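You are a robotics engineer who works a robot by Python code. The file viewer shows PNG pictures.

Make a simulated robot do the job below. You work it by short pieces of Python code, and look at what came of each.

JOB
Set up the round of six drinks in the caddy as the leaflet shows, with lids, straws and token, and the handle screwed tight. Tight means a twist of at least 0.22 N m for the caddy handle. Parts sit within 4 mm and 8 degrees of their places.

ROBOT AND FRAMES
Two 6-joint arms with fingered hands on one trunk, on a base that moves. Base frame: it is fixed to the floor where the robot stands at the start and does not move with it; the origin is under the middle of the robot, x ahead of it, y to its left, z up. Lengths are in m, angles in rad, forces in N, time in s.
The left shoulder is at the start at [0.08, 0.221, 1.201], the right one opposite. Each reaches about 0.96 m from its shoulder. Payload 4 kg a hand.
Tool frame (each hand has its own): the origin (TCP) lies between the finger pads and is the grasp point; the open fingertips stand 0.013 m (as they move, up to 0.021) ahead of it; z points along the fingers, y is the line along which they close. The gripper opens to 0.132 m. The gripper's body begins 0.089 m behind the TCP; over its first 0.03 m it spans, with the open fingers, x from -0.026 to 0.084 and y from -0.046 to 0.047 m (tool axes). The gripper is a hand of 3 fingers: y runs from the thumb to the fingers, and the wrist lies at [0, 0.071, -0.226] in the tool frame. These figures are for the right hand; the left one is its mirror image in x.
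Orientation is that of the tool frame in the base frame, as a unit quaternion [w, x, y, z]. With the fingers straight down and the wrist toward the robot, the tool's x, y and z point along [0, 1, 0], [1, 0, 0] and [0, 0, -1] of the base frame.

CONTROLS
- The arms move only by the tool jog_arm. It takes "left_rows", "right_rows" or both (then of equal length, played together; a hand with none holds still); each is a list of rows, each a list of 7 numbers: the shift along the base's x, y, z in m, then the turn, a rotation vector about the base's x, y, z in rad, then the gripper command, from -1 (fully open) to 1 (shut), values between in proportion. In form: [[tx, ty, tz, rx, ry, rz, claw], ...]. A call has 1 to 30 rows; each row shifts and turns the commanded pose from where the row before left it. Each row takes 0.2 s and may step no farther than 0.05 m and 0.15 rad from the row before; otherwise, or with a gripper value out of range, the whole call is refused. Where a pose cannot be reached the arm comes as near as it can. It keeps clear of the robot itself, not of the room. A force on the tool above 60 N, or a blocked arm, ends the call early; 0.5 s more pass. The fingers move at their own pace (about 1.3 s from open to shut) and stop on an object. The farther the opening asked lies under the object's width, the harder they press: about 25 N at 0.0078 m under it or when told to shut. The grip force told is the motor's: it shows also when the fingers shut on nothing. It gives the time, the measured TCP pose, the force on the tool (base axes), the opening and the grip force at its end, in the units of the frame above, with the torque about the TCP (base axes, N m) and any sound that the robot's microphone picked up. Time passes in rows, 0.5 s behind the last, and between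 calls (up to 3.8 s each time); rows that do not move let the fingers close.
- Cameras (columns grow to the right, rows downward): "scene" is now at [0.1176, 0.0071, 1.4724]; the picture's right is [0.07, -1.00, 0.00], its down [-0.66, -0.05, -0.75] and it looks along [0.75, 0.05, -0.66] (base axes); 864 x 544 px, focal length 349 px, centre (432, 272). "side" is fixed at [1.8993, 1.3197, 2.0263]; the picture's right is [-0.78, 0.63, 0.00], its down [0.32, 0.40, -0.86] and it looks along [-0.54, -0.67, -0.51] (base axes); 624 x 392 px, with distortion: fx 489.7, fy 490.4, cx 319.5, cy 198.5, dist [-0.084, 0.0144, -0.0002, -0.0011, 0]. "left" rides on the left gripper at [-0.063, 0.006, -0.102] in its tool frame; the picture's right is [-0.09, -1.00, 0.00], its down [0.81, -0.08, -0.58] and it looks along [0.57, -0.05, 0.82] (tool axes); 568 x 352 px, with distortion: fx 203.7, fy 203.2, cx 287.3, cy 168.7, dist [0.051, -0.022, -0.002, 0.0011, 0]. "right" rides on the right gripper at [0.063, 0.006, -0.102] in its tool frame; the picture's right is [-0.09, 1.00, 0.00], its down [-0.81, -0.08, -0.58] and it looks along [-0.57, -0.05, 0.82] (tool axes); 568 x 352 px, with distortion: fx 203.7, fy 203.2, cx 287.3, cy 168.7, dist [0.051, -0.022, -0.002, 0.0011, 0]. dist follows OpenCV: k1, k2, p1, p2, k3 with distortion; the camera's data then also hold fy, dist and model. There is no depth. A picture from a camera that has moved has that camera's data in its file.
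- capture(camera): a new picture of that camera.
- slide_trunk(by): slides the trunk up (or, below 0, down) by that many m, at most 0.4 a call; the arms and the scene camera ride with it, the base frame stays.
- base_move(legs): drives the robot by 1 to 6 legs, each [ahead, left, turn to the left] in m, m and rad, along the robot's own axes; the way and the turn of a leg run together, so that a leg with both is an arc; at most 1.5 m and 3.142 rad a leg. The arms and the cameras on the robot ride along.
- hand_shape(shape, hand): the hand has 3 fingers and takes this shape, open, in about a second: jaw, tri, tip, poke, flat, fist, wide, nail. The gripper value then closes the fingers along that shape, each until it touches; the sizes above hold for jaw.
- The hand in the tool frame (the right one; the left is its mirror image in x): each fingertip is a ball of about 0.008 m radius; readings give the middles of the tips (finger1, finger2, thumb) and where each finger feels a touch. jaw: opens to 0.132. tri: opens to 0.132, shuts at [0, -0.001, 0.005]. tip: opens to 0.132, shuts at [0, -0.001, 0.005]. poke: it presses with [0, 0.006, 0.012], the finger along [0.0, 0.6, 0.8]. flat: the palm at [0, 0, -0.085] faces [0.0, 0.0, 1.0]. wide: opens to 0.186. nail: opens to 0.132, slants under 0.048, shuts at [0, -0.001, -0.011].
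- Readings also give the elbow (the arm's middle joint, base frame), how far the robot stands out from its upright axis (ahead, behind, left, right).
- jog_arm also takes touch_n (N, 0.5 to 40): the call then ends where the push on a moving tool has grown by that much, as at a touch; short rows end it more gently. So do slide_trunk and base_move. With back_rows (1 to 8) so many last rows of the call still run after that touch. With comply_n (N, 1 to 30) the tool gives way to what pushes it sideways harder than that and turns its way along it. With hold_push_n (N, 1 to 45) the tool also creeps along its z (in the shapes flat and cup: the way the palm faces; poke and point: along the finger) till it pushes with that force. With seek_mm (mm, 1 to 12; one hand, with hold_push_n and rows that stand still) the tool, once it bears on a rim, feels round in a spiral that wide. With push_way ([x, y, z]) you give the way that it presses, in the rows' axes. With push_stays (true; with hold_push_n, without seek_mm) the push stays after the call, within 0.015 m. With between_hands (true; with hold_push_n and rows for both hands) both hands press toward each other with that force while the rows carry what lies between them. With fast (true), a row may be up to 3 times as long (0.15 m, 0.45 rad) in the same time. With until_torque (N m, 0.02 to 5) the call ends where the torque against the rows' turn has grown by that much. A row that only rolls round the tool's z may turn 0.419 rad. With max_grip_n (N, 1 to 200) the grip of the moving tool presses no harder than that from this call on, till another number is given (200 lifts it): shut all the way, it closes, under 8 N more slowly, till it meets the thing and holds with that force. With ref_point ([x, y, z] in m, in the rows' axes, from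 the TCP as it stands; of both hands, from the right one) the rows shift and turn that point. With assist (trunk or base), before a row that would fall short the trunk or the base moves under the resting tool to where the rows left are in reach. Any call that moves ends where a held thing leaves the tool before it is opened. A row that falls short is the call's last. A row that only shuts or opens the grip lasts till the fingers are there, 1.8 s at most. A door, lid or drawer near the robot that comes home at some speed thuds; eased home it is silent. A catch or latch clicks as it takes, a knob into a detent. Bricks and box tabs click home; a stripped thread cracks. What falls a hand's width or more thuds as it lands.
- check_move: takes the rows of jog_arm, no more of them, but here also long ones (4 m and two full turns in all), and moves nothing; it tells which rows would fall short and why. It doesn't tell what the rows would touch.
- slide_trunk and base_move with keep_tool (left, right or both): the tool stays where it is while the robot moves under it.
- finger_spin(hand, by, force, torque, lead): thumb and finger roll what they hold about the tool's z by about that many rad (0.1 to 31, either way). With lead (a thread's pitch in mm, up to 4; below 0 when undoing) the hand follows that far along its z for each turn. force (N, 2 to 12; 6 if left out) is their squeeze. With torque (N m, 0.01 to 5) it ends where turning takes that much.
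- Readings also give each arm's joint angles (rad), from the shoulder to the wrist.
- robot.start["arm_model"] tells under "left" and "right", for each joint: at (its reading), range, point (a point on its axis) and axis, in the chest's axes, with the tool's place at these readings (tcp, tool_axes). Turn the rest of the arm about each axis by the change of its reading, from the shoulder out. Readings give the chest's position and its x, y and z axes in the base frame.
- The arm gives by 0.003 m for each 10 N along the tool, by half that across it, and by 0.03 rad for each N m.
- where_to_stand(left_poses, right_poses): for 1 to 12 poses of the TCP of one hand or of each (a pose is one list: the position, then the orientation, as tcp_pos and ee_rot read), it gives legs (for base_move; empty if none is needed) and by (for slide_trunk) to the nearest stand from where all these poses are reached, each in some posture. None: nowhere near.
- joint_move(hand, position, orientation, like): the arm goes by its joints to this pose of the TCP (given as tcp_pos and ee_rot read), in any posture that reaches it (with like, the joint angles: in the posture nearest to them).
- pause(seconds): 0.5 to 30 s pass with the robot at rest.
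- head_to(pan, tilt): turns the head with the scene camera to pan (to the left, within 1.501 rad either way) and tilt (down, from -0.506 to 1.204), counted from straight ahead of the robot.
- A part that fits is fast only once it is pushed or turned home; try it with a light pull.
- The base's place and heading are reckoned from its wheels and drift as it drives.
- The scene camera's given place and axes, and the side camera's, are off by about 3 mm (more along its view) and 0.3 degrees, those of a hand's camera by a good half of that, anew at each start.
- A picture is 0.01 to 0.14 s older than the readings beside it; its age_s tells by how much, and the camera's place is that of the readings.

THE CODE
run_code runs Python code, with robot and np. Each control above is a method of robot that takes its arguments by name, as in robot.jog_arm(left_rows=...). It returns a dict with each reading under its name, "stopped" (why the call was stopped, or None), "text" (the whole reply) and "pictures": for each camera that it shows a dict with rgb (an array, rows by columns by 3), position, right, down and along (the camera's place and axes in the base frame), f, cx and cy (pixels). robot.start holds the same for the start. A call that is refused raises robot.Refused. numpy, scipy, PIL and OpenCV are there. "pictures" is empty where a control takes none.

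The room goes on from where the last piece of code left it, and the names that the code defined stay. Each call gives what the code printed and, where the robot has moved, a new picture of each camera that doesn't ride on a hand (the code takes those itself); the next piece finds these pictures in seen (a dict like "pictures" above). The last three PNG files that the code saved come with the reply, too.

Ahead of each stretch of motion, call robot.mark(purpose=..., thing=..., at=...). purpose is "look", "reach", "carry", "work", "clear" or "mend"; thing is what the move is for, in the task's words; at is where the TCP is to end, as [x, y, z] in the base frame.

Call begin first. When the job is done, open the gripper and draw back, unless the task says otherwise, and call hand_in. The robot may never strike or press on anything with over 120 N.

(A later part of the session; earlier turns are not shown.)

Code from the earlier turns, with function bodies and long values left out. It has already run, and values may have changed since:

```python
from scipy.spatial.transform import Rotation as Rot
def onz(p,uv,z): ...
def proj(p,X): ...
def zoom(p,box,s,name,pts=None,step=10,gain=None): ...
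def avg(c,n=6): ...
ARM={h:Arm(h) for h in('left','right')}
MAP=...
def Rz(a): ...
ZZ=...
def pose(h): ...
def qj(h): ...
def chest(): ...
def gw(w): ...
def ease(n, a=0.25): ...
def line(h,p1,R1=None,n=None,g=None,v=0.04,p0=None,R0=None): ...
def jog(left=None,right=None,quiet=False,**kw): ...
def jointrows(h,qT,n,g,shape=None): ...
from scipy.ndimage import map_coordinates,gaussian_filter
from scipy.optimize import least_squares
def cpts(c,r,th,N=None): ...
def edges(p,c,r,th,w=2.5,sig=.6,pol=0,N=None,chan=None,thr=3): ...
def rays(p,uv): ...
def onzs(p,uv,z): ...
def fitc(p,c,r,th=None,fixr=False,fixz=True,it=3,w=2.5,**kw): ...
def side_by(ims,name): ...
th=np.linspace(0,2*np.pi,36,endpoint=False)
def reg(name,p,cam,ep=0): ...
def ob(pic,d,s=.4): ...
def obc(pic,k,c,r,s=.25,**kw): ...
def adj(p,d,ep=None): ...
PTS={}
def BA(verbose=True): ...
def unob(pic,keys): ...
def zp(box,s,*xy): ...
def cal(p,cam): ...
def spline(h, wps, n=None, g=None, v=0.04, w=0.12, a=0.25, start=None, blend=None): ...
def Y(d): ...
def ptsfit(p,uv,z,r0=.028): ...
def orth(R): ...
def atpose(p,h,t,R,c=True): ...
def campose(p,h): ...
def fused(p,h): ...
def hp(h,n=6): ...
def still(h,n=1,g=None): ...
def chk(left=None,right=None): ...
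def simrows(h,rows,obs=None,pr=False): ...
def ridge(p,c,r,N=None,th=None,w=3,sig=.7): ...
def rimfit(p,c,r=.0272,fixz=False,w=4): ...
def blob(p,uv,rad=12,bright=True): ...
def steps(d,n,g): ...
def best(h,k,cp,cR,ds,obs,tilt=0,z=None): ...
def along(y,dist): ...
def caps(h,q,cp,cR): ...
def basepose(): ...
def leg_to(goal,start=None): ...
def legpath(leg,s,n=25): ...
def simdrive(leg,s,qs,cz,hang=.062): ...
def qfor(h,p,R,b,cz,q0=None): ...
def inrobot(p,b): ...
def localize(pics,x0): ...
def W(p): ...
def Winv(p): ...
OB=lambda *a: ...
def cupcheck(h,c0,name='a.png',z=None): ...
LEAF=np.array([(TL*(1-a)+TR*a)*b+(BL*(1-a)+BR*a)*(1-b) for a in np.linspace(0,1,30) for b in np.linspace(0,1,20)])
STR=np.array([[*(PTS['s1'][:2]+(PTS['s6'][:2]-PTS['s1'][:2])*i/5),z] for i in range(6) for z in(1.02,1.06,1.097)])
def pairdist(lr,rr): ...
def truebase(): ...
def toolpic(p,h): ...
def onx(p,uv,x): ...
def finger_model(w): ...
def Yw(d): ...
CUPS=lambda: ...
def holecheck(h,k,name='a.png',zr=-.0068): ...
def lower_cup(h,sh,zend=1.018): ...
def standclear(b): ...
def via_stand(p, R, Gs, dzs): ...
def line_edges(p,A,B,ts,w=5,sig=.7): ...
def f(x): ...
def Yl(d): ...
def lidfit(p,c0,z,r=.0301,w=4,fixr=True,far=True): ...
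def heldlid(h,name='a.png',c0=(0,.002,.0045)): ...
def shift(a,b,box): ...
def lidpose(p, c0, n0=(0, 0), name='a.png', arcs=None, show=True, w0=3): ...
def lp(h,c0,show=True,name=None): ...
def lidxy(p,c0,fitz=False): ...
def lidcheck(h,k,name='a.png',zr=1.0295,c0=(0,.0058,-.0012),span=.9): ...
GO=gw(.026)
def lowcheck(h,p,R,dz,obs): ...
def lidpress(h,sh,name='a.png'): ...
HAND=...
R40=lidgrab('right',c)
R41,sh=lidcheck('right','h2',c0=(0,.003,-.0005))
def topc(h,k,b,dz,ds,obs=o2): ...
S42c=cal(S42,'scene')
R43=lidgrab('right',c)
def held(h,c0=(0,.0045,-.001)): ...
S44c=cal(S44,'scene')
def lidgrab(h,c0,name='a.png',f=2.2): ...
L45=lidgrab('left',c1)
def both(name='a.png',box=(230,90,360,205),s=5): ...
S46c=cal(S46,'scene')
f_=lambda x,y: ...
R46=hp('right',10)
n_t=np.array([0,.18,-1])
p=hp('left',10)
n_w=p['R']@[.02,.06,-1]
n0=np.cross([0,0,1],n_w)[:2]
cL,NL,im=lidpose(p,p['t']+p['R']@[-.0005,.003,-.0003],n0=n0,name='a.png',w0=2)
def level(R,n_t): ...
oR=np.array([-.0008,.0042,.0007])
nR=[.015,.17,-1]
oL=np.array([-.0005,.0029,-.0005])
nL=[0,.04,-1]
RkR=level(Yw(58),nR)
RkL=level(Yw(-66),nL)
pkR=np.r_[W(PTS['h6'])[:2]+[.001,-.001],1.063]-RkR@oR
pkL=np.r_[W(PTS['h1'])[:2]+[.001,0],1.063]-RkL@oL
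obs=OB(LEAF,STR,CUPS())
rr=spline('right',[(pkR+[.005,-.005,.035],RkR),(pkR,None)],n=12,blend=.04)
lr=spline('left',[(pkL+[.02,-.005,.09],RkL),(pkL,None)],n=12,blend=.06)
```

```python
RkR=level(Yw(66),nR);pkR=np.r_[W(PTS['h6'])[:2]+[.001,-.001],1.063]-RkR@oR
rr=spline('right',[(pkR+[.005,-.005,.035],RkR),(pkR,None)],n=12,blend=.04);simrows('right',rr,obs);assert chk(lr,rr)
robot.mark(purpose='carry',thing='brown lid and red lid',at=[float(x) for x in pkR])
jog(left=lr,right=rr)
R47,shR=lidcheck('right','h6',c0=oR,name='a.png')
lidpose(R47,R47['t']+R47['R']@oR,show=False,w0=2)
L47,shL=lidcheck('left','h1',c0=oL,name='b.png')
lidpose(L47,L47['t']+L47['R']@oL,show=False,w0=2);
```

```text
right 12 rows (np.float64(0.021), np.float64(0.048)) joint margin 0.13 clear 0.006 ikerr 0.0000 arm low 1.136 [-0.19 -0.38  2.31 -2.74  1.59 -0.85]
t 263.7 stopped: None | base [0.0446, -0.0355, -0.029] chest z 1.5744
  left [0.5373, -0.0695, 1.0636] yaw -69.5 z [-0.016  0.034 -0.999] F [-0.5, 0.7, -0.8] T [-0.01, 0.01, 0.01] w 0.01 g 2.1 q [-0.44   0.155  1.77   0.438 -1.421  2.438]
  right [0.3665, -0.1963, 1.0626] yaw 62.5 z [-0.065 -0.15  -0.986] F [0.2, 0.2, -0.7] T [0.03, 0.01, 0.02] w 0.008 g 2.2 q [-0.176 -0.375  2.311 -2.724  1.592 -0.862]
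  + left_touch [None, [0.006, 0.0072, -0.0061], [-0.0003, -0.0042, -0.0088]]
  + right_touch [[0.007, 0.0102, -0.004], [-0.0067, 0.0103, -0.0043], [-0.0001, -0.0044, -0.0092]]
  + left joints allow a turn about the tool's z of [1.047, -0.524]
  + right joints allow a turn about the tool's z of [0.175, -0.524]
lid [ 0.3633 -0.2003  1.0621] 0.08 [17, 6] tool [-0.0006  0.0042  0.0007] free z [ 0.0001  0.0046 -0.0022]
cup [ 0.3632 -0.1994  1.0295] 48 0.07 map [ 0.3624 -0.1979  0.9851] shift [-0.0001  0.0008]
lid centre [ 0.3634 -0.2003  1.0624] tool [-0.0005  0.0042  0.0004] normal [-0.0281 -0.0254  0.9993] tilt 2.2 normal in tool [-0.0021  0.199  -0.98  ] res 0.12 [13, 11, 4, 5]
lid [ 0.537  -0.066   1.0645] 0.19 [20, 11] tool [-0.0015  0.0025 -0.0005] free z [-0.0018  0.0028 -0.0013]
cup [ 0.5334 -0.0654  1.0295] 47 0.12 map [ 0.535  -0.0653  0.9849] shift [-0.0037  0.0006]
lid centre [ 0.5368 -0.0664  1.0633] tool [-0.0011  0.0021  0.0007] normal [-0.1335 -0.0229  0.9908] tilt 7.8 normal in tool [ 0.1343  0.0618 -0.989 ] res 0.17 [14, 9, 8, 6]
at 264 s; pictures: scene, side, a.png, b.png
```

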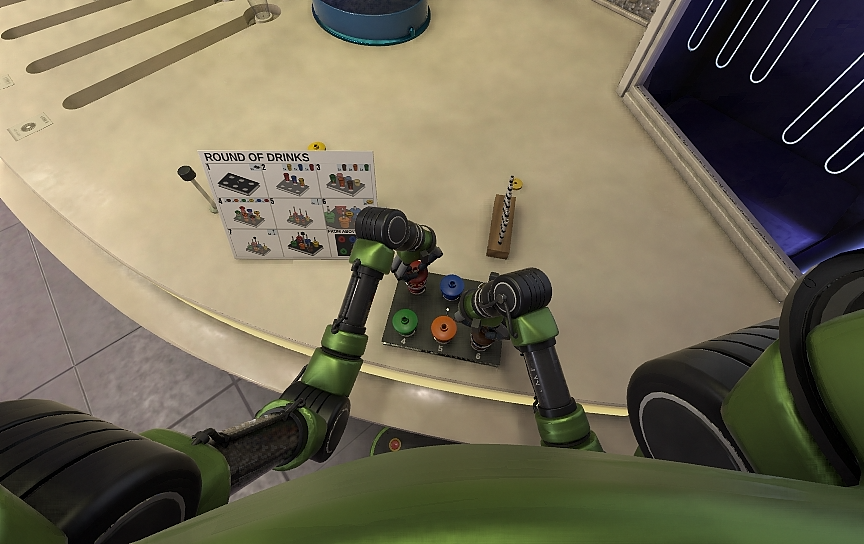

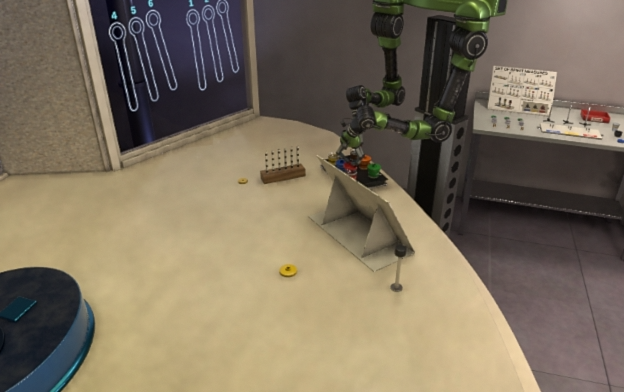

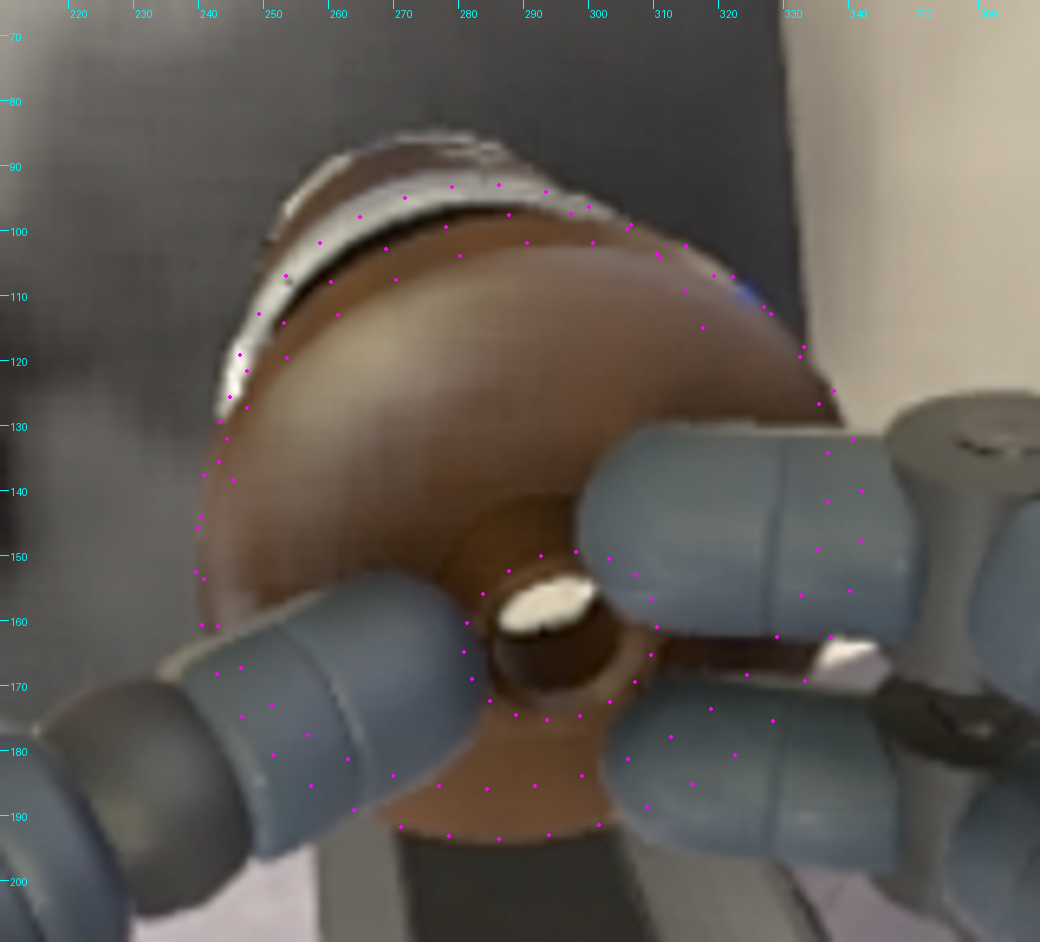

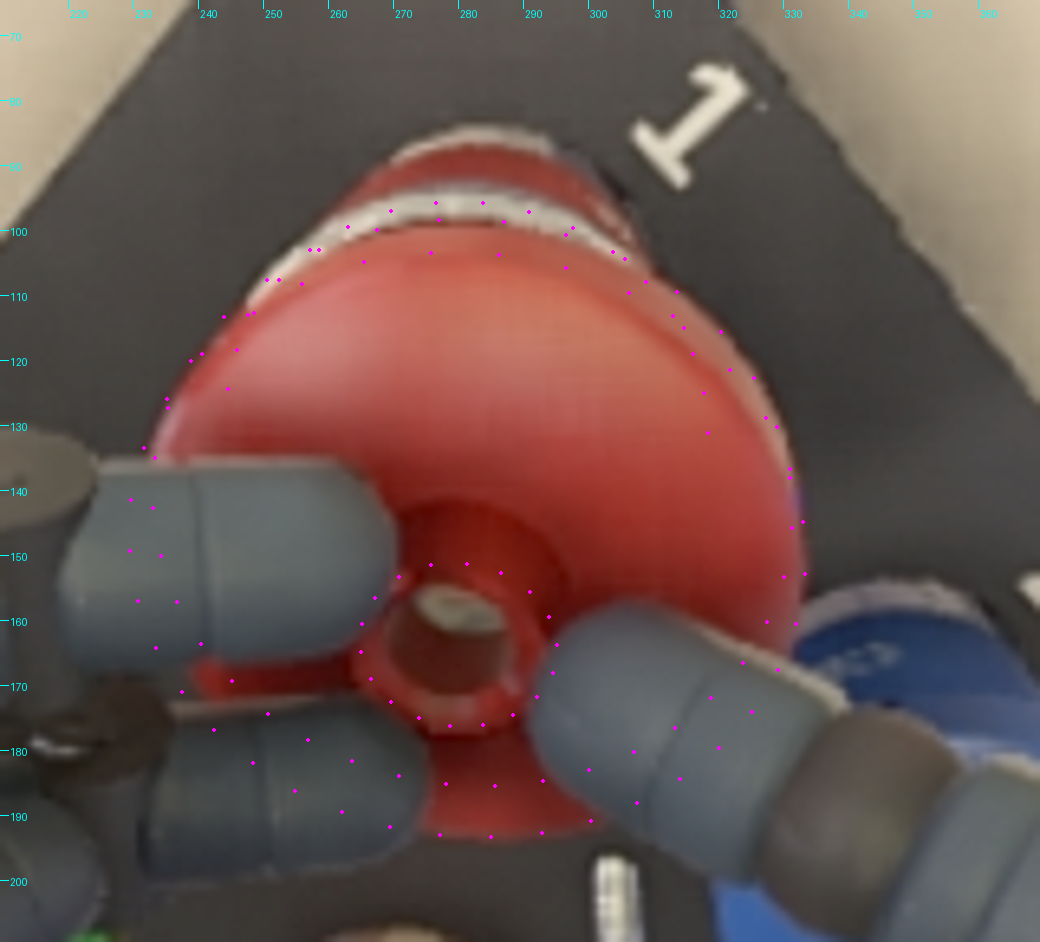

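```python
from scipy.optimize import minimize
def lidscore(p,h,x0s,name='a.png'):
    A=p['rgb'].astype(float);A=255*(A/255)**.7;G=[gaussian_filter(A[...,k],.7) for k in range(3)]
    cam=p['position']-p['t'];a=np.arctan2(cam[1],cam[0]);sg=1 if (Rz(a)[:,1]@-p['R'][:,1])>0 else -1
    arcs=[(.0301,-.0083,sg*np.linspace(-.6,1.2,26)),(.0301,0,np.r_[sg*np.linspace(-1.2,1.3,36),np.pi+np.linspace(-.2,.2,12)]),(.0098,.0022,sg*np.linspace(-.4,1.2,12)),(.0083,.0098,np.r_[np.linspace(-.5,.9,10)*sg,np.pi+np.linspace(-.4,.4,8)])]
    def pts(x,dr=0):
        N=Rot.from_rotvec([x[3]/100,x[4]/100,0]).as_matrix();c=p['t']+p['R']@(x[:3]/1000)
        return np.concatenate([cpts(c+N[:,2]*dz,r+dr,a+t,N) for r,dz,t in arcs])
    def f(x):
        u=proj(p,pts(x));n=proj(p,pts(x,.0005))-u;n/=np.linalg.norm(n,axis=1)[:,None]
        d=np.array([map_coordinates(g,(u+.7*n).T[::-1],order=3,prefilter=False)-map_coordinates(g,(u-.7*n).T[::-1],order=3,prefilter=False) for g in G])
        return -np.sqrt(np.linalg.norm(d,axis=0)+.5).mean()
    o=[]
    for x0 in x0s:
        s=minimize(f,x0,method='Nelder-Mead',options=dict(initial_simplex=np.r_[[x0],x0+np.diag([.5,.5,.7,2,2])],xatol=.02,fatol=1e-4));o.append((s.fun,s.x))
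    o.sort(key=lambda t:t[0])
    for v,x in o[:3]:
        N=Rot.from_rotvec([x[3]/100,x[4]/100,0]).as_matrix();print('%.3f'%v,'tool',x[:3].round(1),'normal',N[:,2].round(3),'in tool',(p['R'].T@N[:,2]).round(3))
    x=o[0][1];N=Rot.from_rotvec([x[3]/100,x[4]/100,0]).as_matrix()
    zoom(p,(220,85,355,205),7,name,proj(p,pts(x)),gain=.7);return p['t']+p['R']@(x[:3]/1000),N[:,2]
def starts(o):return [np.r_[np.array(o)*1000+[0,0,dz],a_,b_] for a_ in(-8,0,8) for b_ in(-8,0,8) for dz in(-1,1)]
lidscore(L45,'left',starts([-.0005,.0035,-.0018]),None)
cL,nLw=lidscore(L47,'left',starts([-.001,.0025,0]),'a.png')
cR_,nRw=lidscore(R47,'right',starts([-.0006,.0042,0]),'b.png')
```

```text
-6.054 tool [-0.3  3.5 -1.3] normal [-0.001 -0.006  1.   ] in tool [-0.006 -0.004 -1.   ]
-6.054 tool [-0.3  3.5 -1.3] normal [-0.001 -0.006  1.   ] in tool [-0.006 -0.004 -1.   ]
-6.054 tool [-0.3  3.5 -1.3] normal [-0.001 -0.006  1.   ] in tool [-0.006 -0.004 -1.   ]
-5.736 tool [-1.4  1.8  4.6] normal [0.196 0.122 0.973] in tool [-0.225  0.081 -0.971]
-5.510 tool [-2.8  2.   1.6] normal [ 0.187 -0.124  0.975] in tool [-0.13  -0.145 -0.981]
-5.459 tool [-2.7  2.6  1.5] normal [0.104 0.049 0.993] in tool [-0.113  0.046 -0.993]
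-5.250 tool [0.4 3.3 2.5] normal [ 0.123 -0.035  0.992] in tool [ 0.137  0.138 -0.981]
-5.250 tool [0.4 3.3 2.4] normal [ 0.123 -0.035  0.992] in tool [ 0.137  0.138 -0.981]
-4.558 tool [ 0.5  4.6 -3. ] normal [-0.084 -0.055  0.995] in tool [-0.038  0.249 -0.968]
at 264 s; pictures: a.png, b.png
```

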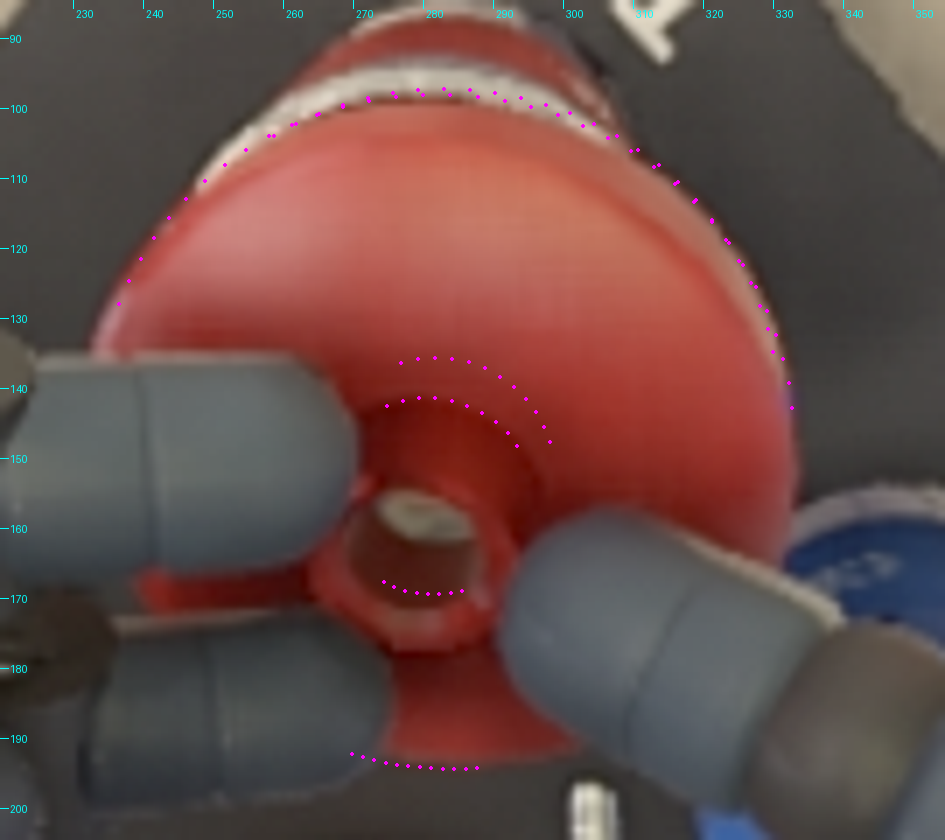

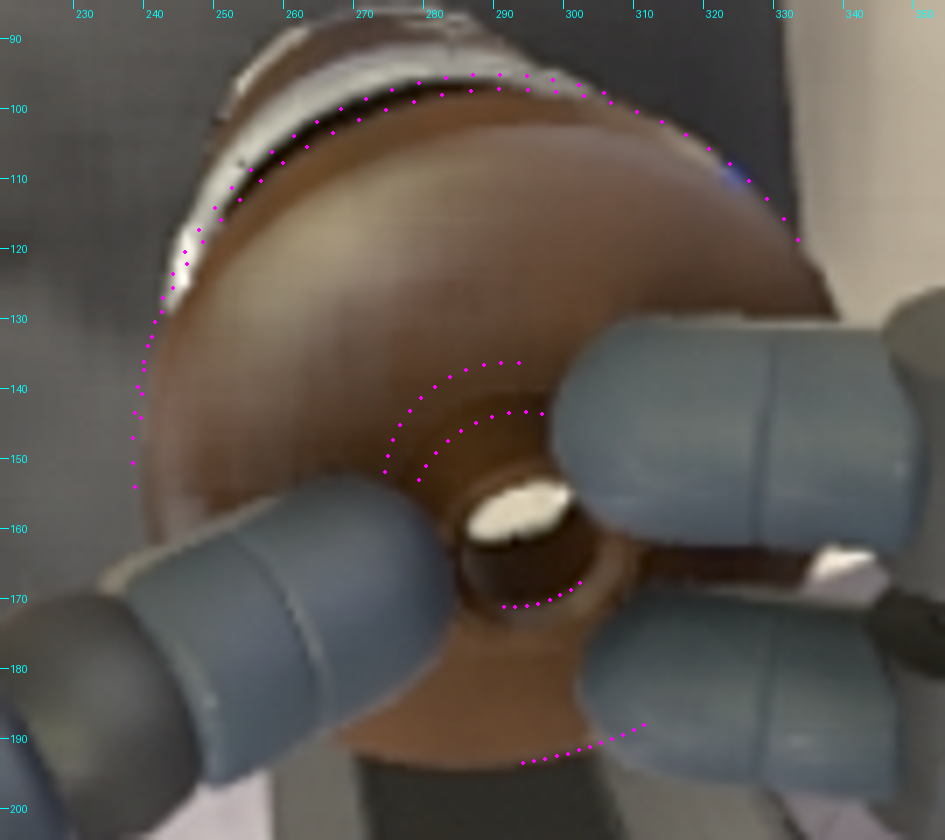

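```python
def manfit(p,sets,o0,name='a.png'):
    def f(x):
        N=Rot.from_rotvec([x[3],x[4],0]).as_matrix();o=[]
        for r,dz,e in sets:
            v=rays(p,np.array(e,float));c=x[:3]+N[:,2]*dz;P=p['position']+v*((c-p['position'])@N[:,2]/(v@N[:,2]))[:,None];o.append((np.linalg.norm(P-c,axis=1)-r)*1000)
        return np.concatenate(o)
    s=least_squares(f,np.r_[p['t']+p['R']@o0,0,0],loss='soft_l1',f_scale=.3,x_scale=[.001]*3+[.03]*2);x=s.x;N=Rot.from_rotvec([x[3],x[4],0]).as_matrix()
    print('centre',x[:3],'tool',p['R'].T@(x[:3]-p['t']),'normal',N[:,2],'in tool',p['R'].T@N[:,2],'res',s.fun.round(1))
    zoom(p,(220,85,355,205),7,name,np.concatenate([proj(p,cpts(x[:3]+N[:,2]*dz,r,th[::1 if r>.02 else 2],N)) for r,dz,_ in sets]),gain=.7);return x[:3],N[:,2]
g=lambda L:[(220+x/7-.5,85+y/7-.5) for x,y in L]
cL,nLw=manfit(L47,[(.0301,0,g([(92,345),(120,280),(170,215),(420,137),(600,178),(720,300),(490,762),(570,752)])),(.0301,-.0083,g([(440,103),(640,165),(720,245),(770,340),(795,450)])),(.0083,.0098,g([(310,555),(415,650),(420,470),(515,570)])),(.0098,.0022,g([(420,395),(500,425),(545,490)]))],oL)
```

```text
centre [ 0.5365 -0.0661  1.0639] tool [-0.0009  0.0025  0.0001] normal [-0.0364  0.0842  0.9958] in tool [ 0.0059  0.1284 -0.9917] res [-0.   0.   0.3 -0.1  0.3 -1.  -0.2  0.1 -0.1  0.1 -0.3 -0.5  0.3 -0.1  0.8 -0.1 -0.1  0.7  0.4  0.3]
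at 264 s; pictures: a.png
```

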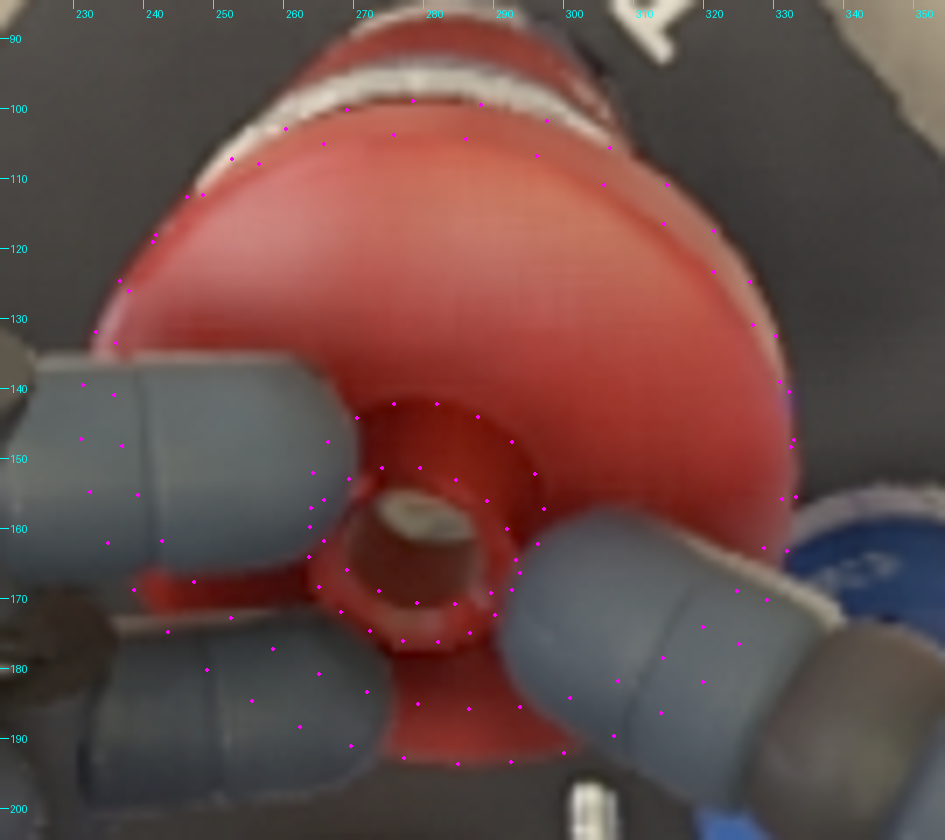

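```python
def lidpress(h,sh,rv=(0,0,0),name='a.png',n1=2):
    z=pose(h)[0][2];r=jog(**{h:[[sh[0]/n1,sh[1]/n1,-(z-1.047)/n1,rv[0]/n1,rv[1]/n1,rv[2]/n1,1.]]*n1+steps([0,0,-.0225],7,1.)},touch_n=3.5)
    p=hp(h);c1,m,n=lidxy(p,p['t']+p['R']@[0,.004,-.0015],True);print('lid',c1,m,n,p['R'].T@(c1-p['t']),'heard',r.get('heard'))
    zoom(p,(210,65,370,210),5,name,gain=.7);return r
robot.mark(purpose='work',thing='red lid',at=[.534,-.069,1.03])
r=lidpress('left',[-.0031,.0007],rv=[.075,.033,0],n1=3)
```

```text
t 266.4 stopped: stopped in row 10 (left hand): the force on the tool changed by as much as was asked; the commanded pose now lies on the row's line, as far along as the tool got | base [0.0446, -0.0355, -0.029] chest z 1.5743
  left [0.5349, -0.0678, 1.0316] yaw -69.5 z [-0.045  0.112 -0.993] F [0.2, 0.0, 0.1] T [-0.01, 0.02, -0.03] w 0.0101 g 2.6 q [-0.468  0.168  1.672  0.377 -1.396  2.44 ]
  + left_touch [[-0.0071, 0.0115, -0.0067], [0.0064, 0.0073, -0.0075], [0.0011, -0.0068, -0.0085]]
  + right_touch [[0.0068, 0.0101, -0.004], [-0.0072, 0.0098, -0.0046], [0.0003, -0.0043, -0.0094]]
  + left joints allow a turn about the tool's z of [1.047, -0.524]
  + heard snap
  + stopped in row 10 (left hand) the force on the tool changed by as much as was asked; the commanded pose now lies on the row's line, as far along as the tool got
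lid [ 0.5342 -0.0643  1.0337] 0.13 [17, 7] [-0.0012  0.0024 -0.0008] heard snap
at 266 s; pictures: scene, side, a.png
```

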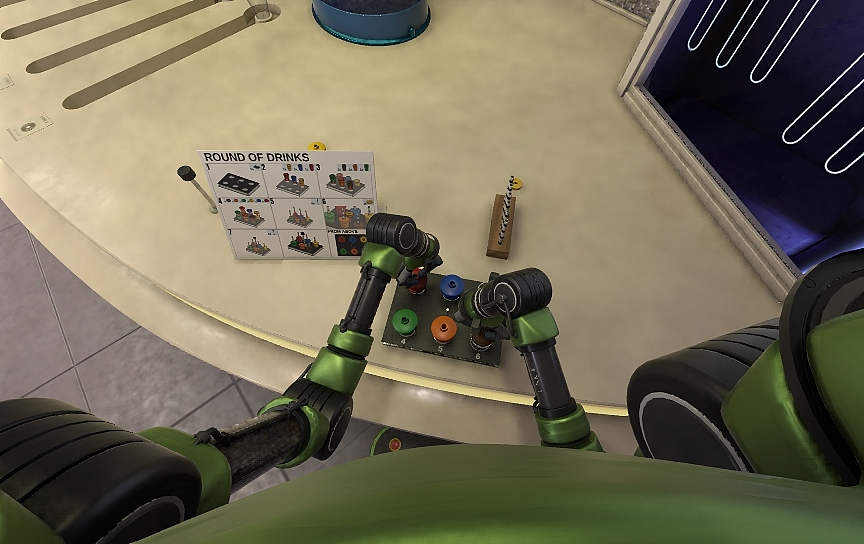

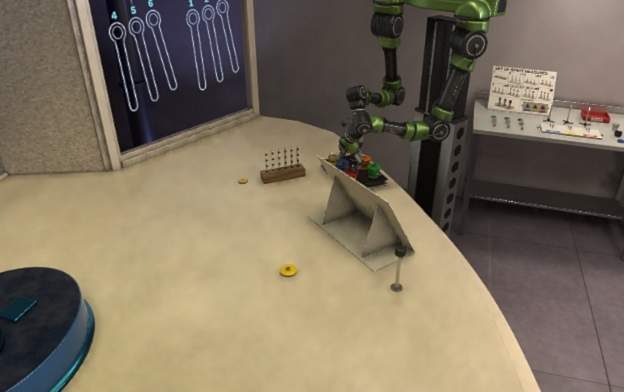

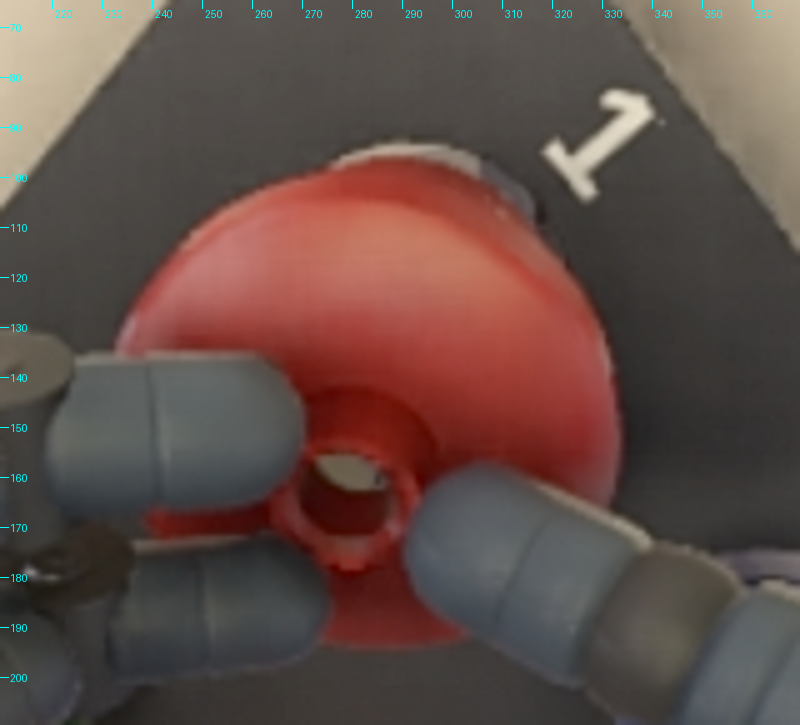

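```python
R48,shR=lidcheck('right','h6',c0=[-.0005,.0042,.0003],name='b.png')
assert np.hypot(*shR)<.003
robot.mark(purpose='work',thing='brown lid',at=[.3665,-.1955,1.03])
r=lidpress('right',shR,rv=[-.015,.015,0])
```

```text
lid [ 0.3633 -0.2003  1.0628] 0.06 [18, 6] tool [-0.0005  0.0043  0.0003] free z [-0.0004  0.0043 -0.0001]
cup [ 0.3633 -0.1993  1.0295] 49 0.12 map [ 0.3624 -0.1979  0.9851] shift [-0.     0.001]
t 268.9 stopped: stopped in row 9 (right hand): the force on the tool changed by as much as was asked; the commanded pose now lies on the row's line, as far along as the tool got | base [0.0446, -0.0355, -0.029] chest z 1.5743
  right [0.3667, -0.1948, 1.0324] yaw 62.6 z [-0.077 -0.166 -0.983] F [0.0, -0.4, -0.4] T [0.0, 0.02, 0.02] w 0.0084 g 2.4 q [-0.194 -0.384  2.227 -2.742  1.515 -0.881]
  + left_touch [[-0.0062, 0.0117, -0.0058], [0.0065, 0.0073, -0.0074], [0.0007, -0.0066, -0.0079]]
  + right_touch [[0.0073, 0.0108, -0.0034], [-0.0076, 0.0098, -0.0039], [0.0003, -0.0028, -0.0095]]
  + right joints allow a turn about the tool's z of [0.175, -0.698]
  + heard snap
  + stopped in row 9 (right hand) the force on the tool changed by as much as was asked; the commanded pose now lies on the row's line, as far along as the tool got
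lid [ 0.366  -0.197   1.0352] 0.22 [10, 8] [ 0.0008  0.0026 -0.0022] heard snap
at 269 s; pictures: scene, side, b.png, a.png
```

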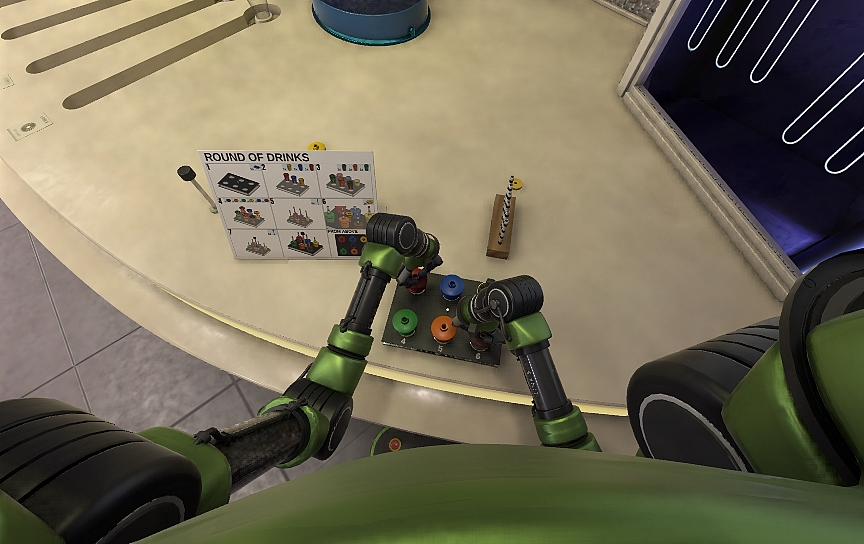

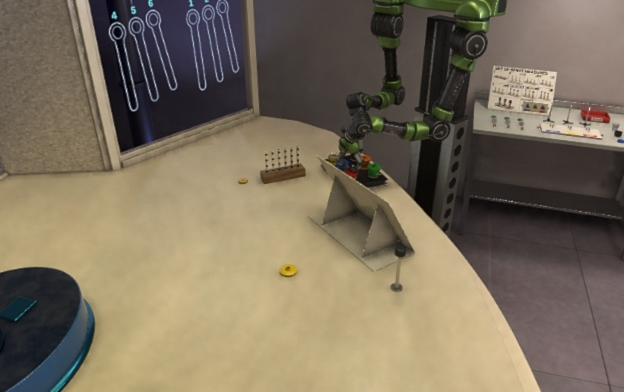

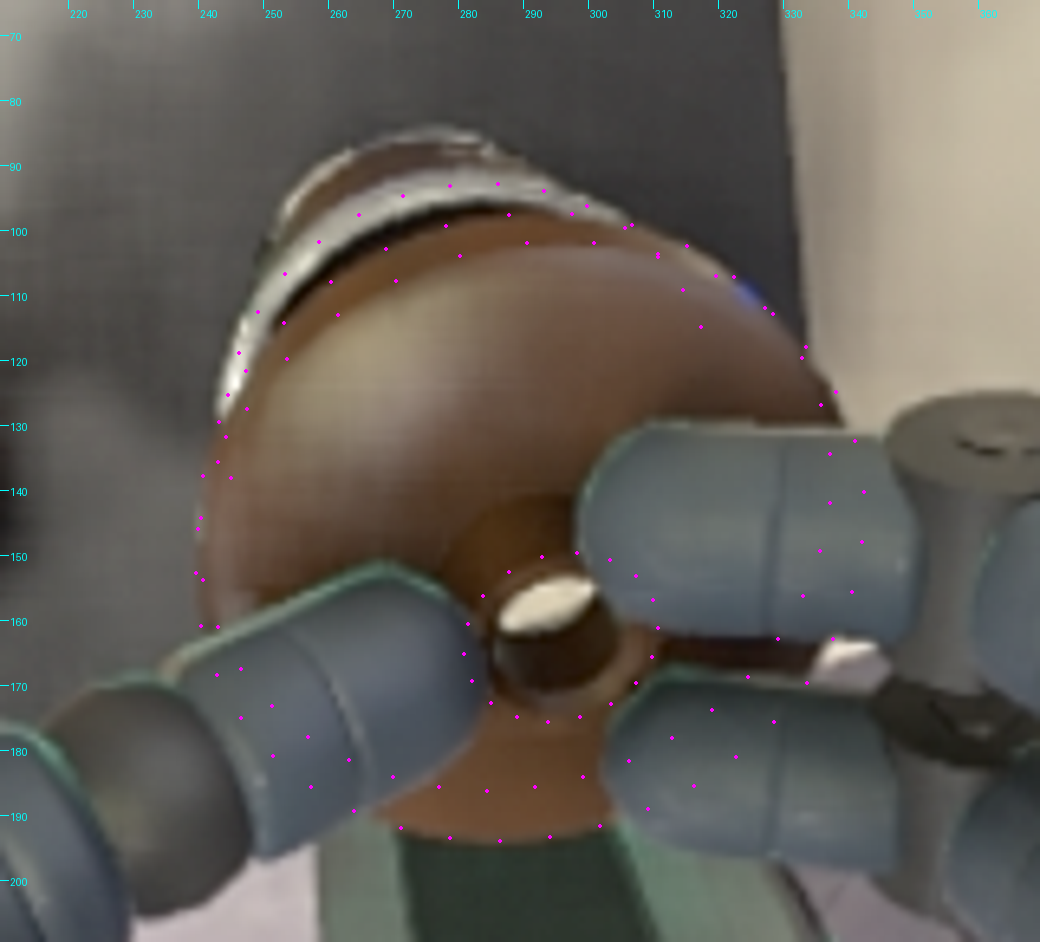

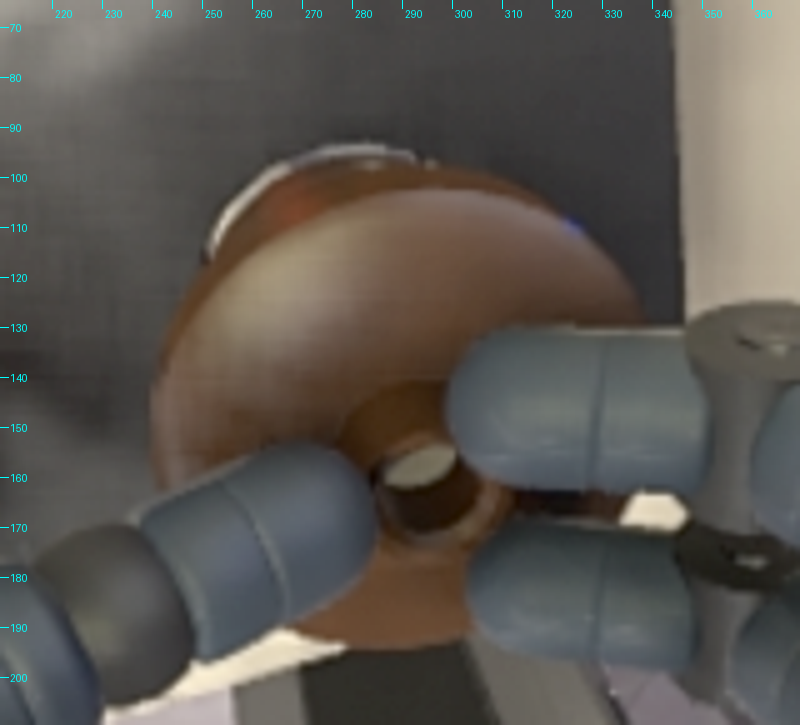

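```python
RES={};ZZ['handle']=1.1
for ye in(.85,.9,.93,.96,.99):
  for dh in(.15,.3,.45,.6):
    for dist in(.195,.205,.215,.225):
        xy,nh=along(ye,dist);b=np.r_[xy,nh+dh]
        if min(standclear(b))>=.058:break
    for dz in(.16,.2,.24,.28,.32):
        RES[ye,dh,dz]=(b,topc('left','handle',b,dz,[20,32,45,60],LEAF),topc('right','ylid',b,dz,[20,32,45,60],LEAF))
L=sorted([(min(v[1][2],v[2][2]),k,v[0].round(3),tuple(map(float,v[1])),tuple(map(float,v[2]))) for k,v in RES.items() if v[1] and v[2]],key=lambda x:-x[0])[:12]
[print(x) for x in L]
L=sorted([(v[2][2],k,v[0].round(3),v[1],tuple(map(float,v[2]))) for k,v in RES.items() if v[2]],key=lambda x:-x[0])[:8]
print();[print(x) for x in L]
zoom(S42c,(550,275,610,330),14,'a.png',step=5,gain=.6);zoom(S44c,(400,230,445,290),14,'b.png',step=5,gain=.6)
pd=avg('side');zoom(pd,(375,238,425,298),14,'c.png',step=5,gain=.6)
```

```text
(0.07, (0.9, 0.6, 0.16), array([ 0.685,  1.033, -0.064]), (20.0, 0.67, 0.07, 0.21, -78.0), (32.0, 0.667, 0.07, 0.12, -54.0))
(0.07, (0.93, 0.45, 0.16), array([ 0.725,  1.052, -0.224]), (20.0, 0.661, 0.07, 0.2, -84.0), (32.0, 0.674, 0.071, 0.13, -55.0))
(0.07, (0.93, 0.6, 0.16), array([ 0.71 ,  1.064, -0.074]), (20.0, 0.696, 0.07, 0.24, -80.0), (32.0, 0.68, 0.08, 0.13, -57.0))
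(0.07, (0.96, 0.45, 0.16), array([ 0.751,  1.083, -0.233]), (20.0, 0.689, 0.07, 0.23, -86.0), (32.0, 0.687, 0.08, 0.13, -58.0))
(0.07, (0.96, 0.45, 0.2), array([ 0.751,  1.083, -0.233]), (20.0, 0.692, 0.07, 0.25, -86.0), (32.0, 0.699, 0.07, 0.16, -58.0))
(0.069, (0.93, 0.6, 0.2), array([ 0.71 ,  1.064, -0.074]), (20.0, 0.699, 0.07, 0.26, -80.0), (32.0, 0.691, 0.069, 0.15, -57.0))
(0.063, (0.96, 0.45, 0.24), array([ 0.751,  1.083, -0.233]), (20.0, 0.698, 0.07, 0.28, -86.0), (32.0, 0.712, 0.063, 0.2, -58.0))
(0.061, (0.93, 0.45, 0.2), array([ 0.725,  1.052, -0.224]), (20.0, 0.664, 0.07, 0.22, -84.0), (32.0, 0.686, 0.061, 0.14, -55.0))
(0.06, (0.9, 0.45, 0.16), array([ 0.701,  1.02 , -0.214]), (20.0, 0.634, 0.07, 0.18, -81.0), (32.0, 0.663, 0.06, 0.12, -52.0))
(0.06, (0.9, 0.6, 0.2), array([ 0.685,  1.033, -0.064]), (20.0, 0.674, 0.07, 0.23, -78.0), (32.0, 0.679, 0.06, 0.14, -54.0))
(0.06, (0.93, 0.6, 0.24), array([ 0.71 ,  1.064, -0.074]), (20.0, 0.704, 0.07, 0.29, -80.0), (32.0, 0.705, 0.06, 0.18, -57.0))
(0.059, (0.96, 0.3, 0.16), array([ 0.751,  1.083, -0.383]), (20.0, 0.667, 0.07, 0.21, -88.0), (32.0, 0.705, 0.059, 0.15, -56.0))

(0.093, (0.99, 0.6, 0.16), array([ 0.761,  1.127, -0.091]), None, (32.0, 0.709, 0.093, 0.16, -63.0))
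(0.088, (0.96, 0.6, 0.16), array([ 0.735,  1.096, -0.083]), None, (32.0, 0.694, 0.088, 0.14, -60.0))
(0.087, (0.99, 0.45, 0.16), array([ 0.776,  1.114, -0.241]), None, (32.0, 0.702, 0.087, 0.15, -61.0))
(0.08, (0.93, 0.6, 0.16), array([ 0.71 ,  1.064, -0.074]), (20, np.float64(0.696), 0.07, 0.24, -80), (32.0, 0.68, 0.08, 0.13, -57.0))
(0.08, (0.96, 0.45, 0.16), array([ 0.751,  1.083, -0.233]), (20, np.float64(0.689), 0.07, 0.23, -86), (32.0, 0.687, 0.08, 0.13, -58.0))
(0.077, (0.96, 0.6, 0.2), array([ 0.735,  1.096, -0.083]), None, (32.0, 0.705, 0.077, 0.17, -60.0))
(0.071, (0.93, 0.45, 0.16), array([ 0.725,  1.052, -0.224]), (20, np.float64(0.661), 0.07, 0.2, -84), (32.0, 0.674, 0.071, 0.13, -55.0))
(0.07, (0.9, 0.6, 0.16), array([ 0.685,  1.033, -0.064]), (20, np.float64(0.67), 0.07, 0.21, -78), (32.0, 0.667, 0.07, 0.12, -54.0))
at 269 s; pictures: a.png, b.png, c.png
```

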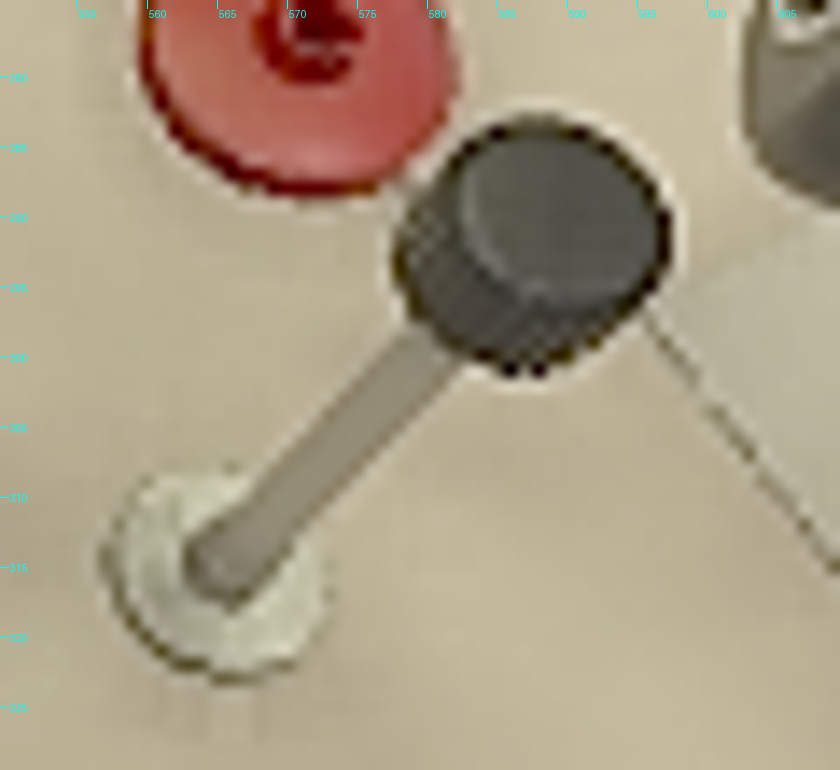

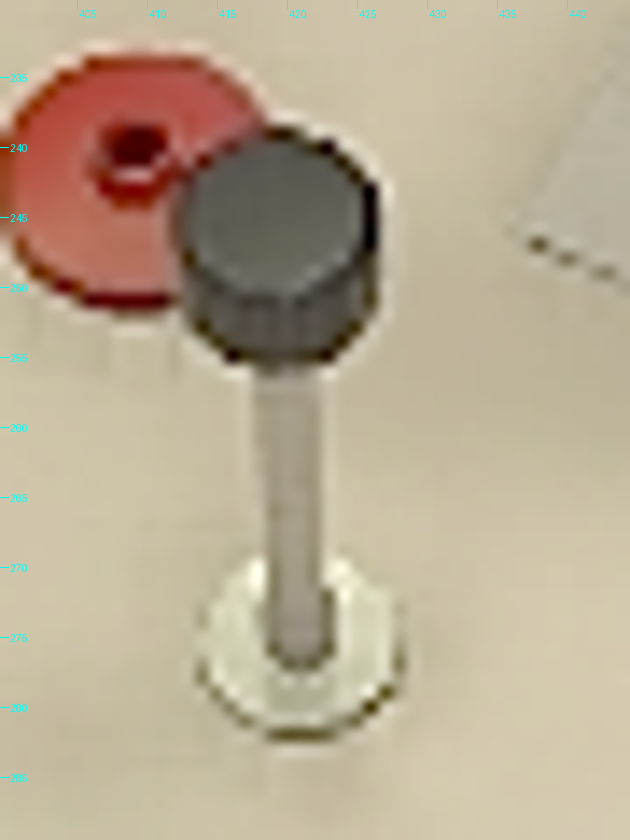

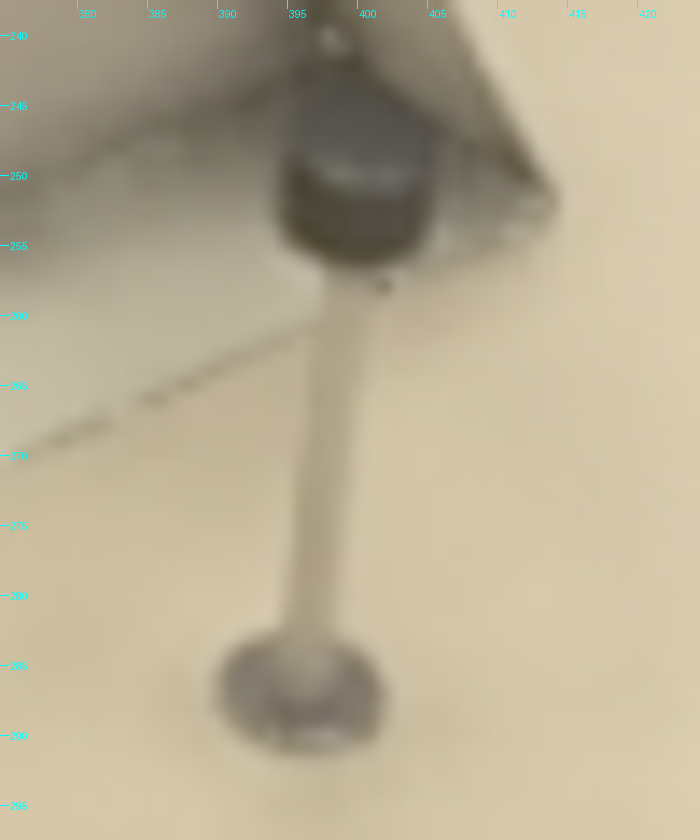

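```python
for uv in[(622,97),(700,188),(790,290)]:print(Winv(onz(S46c,uv,.951)).round(3))
SB3=np.array([.72,1.055,-.8]);SC3=np.array([.715,1.07,-.1]);print(standclear(SB3),standclear(SC3))
print(topc('left','handle',SB3,.372,[20,32,45,60],LEAF),best('left','handle',np.r_[SB3[:2],1.574],Rz(SB3[2]),[20,32,45,60],LEAF))
print(best('right','ylid',np.r_[SC3[:2],1.2022+.22],Rz(SC3[2]),[20,32,45],LEAF))
RgR=Y(-22);RgL=Y(-118)
prh,Rrh=via_stand(np.r_[MAP['ylid'],1.295],RgR,SC3,0);plh,Rlh=via_stand(np.r_[MAP['handle'],1.295],RgL,SB3,0)
print(Winv(prh),Winv(plh))
```

```text
[ 1.328 -0.907  0.951]
[ 0.87  -1.005  0.951]
[ 0.501 -1.091  0.951]
(np.float64(0.088), np.float64(0.101)) (np.float64(0.075), np.float64(0.063))
(20, np.float64(0.613), 0.07, 0.26, -90) [(20, np.float64(0.613), 0.07, 0.26, -90), (32, np.float64(0.62), 0.07, 0.49, -90), (45, np.float64(0.63), 0.07, 0.66, -90), (60, np.float64(0.644), 0.07, 0.54, -90)]
[(20, np.float64(0.695), 0.074, 0.02, -57), (32, np.float64(0.702), 0.063, 0.17, -57), (45, np.float64(0.712), 0.052, 0.3, -57)]
[ 0.6392 -0.8472  1.295 ] [ 0.6233 -0.2794  1.295 ]
at 269 s; pictures: none, as the robot has not moved
```

```python
b=basepose();cp,cR=chest();obs=OB(LEAF,STR,HAND,CUPS());tb=truebase()
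prp=np.r_[b[:2]+Rz(b[2])[:2,:2]@[.53,-.62],1.295];Rrp=Rz(b[2])@Y(-5)
p0,R0=pose('right');pl0,Rl0=pose('left');GH=gw(.048)
rr=spline('right',[(p0+[.004,-.002,.065],Y(60)),(np.r_[p0[:2]*.55+prp[:2]*.45,1.2],Y(28)),(prp,Rrp)],g=GO,v=.046,blend=.05)
lr=spline('left',[(pl0+[0,0,.08],Y(-69)),(pl0+[.01,-.03,.19],None),(plh,Rlh)],g=GO,n=len(rr),blend=.05)
for i in range(5,len(lr)):lr[i][6]=GH
simrows('right',rr,obs);simrows('left',lr,obs);print(pairdist(lr,rr),chk(lr,rr))
qr,_=ARM['right'].ik(cR.T@(prp-cp),cR.T@Rrp,[.6,.7,1.3,-2.7,1.6,-.7],it=80);ql,_=ARM['left'].ik(cR.T@(plh-cp),cR.T@Rlh,qj('left'),it=80);print(qr,ql)
leg=leg_to(SB3,tb);simdrive(leg,tb,{'left':ql,'right':qr},1.574,hang=.02)
print(np.array([standclear(b) for b in legpath(leg,tb)])[::3].T)
```

```text
right 18 rows (np.float64(0.043), np.float64(0.096)) joint margin 0.07 clear -0.007 ikerr 0.0000 arm low 1.138 [ 0.81  0.7   1.63 -2.7   1.75 -0.5 ]
left 18 rows (np.float64(0.027), np.float64(0.032)) joint margin 0.25 clear 0.015 ikerr 0.0000 arm low 1.151 [-0.73  0.74  1.55  0.34 -1.66  2.75]
0.099 True
[ 0.8054  0.7004  1.6327 -2.7012  1.7497 -0.5029] [-0.7291  0.7393  1.5528  0.3367 -1.661   2.7479]
leg [ 0.162  1.32  -0.833] centre-edge 0.201 base-foot 0.078 column-ledge 0.104 {'left': 0.061, 'right': 0.188}
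[[0.117 0.144 0.163 0.174 0.179 0.176 0.164 0.131 0.088]
 [0.126 0.155 0.175 0.187 0.191 0.188 0.176 0.144 0.101]]
at 269 s; pictures: scene, side
```

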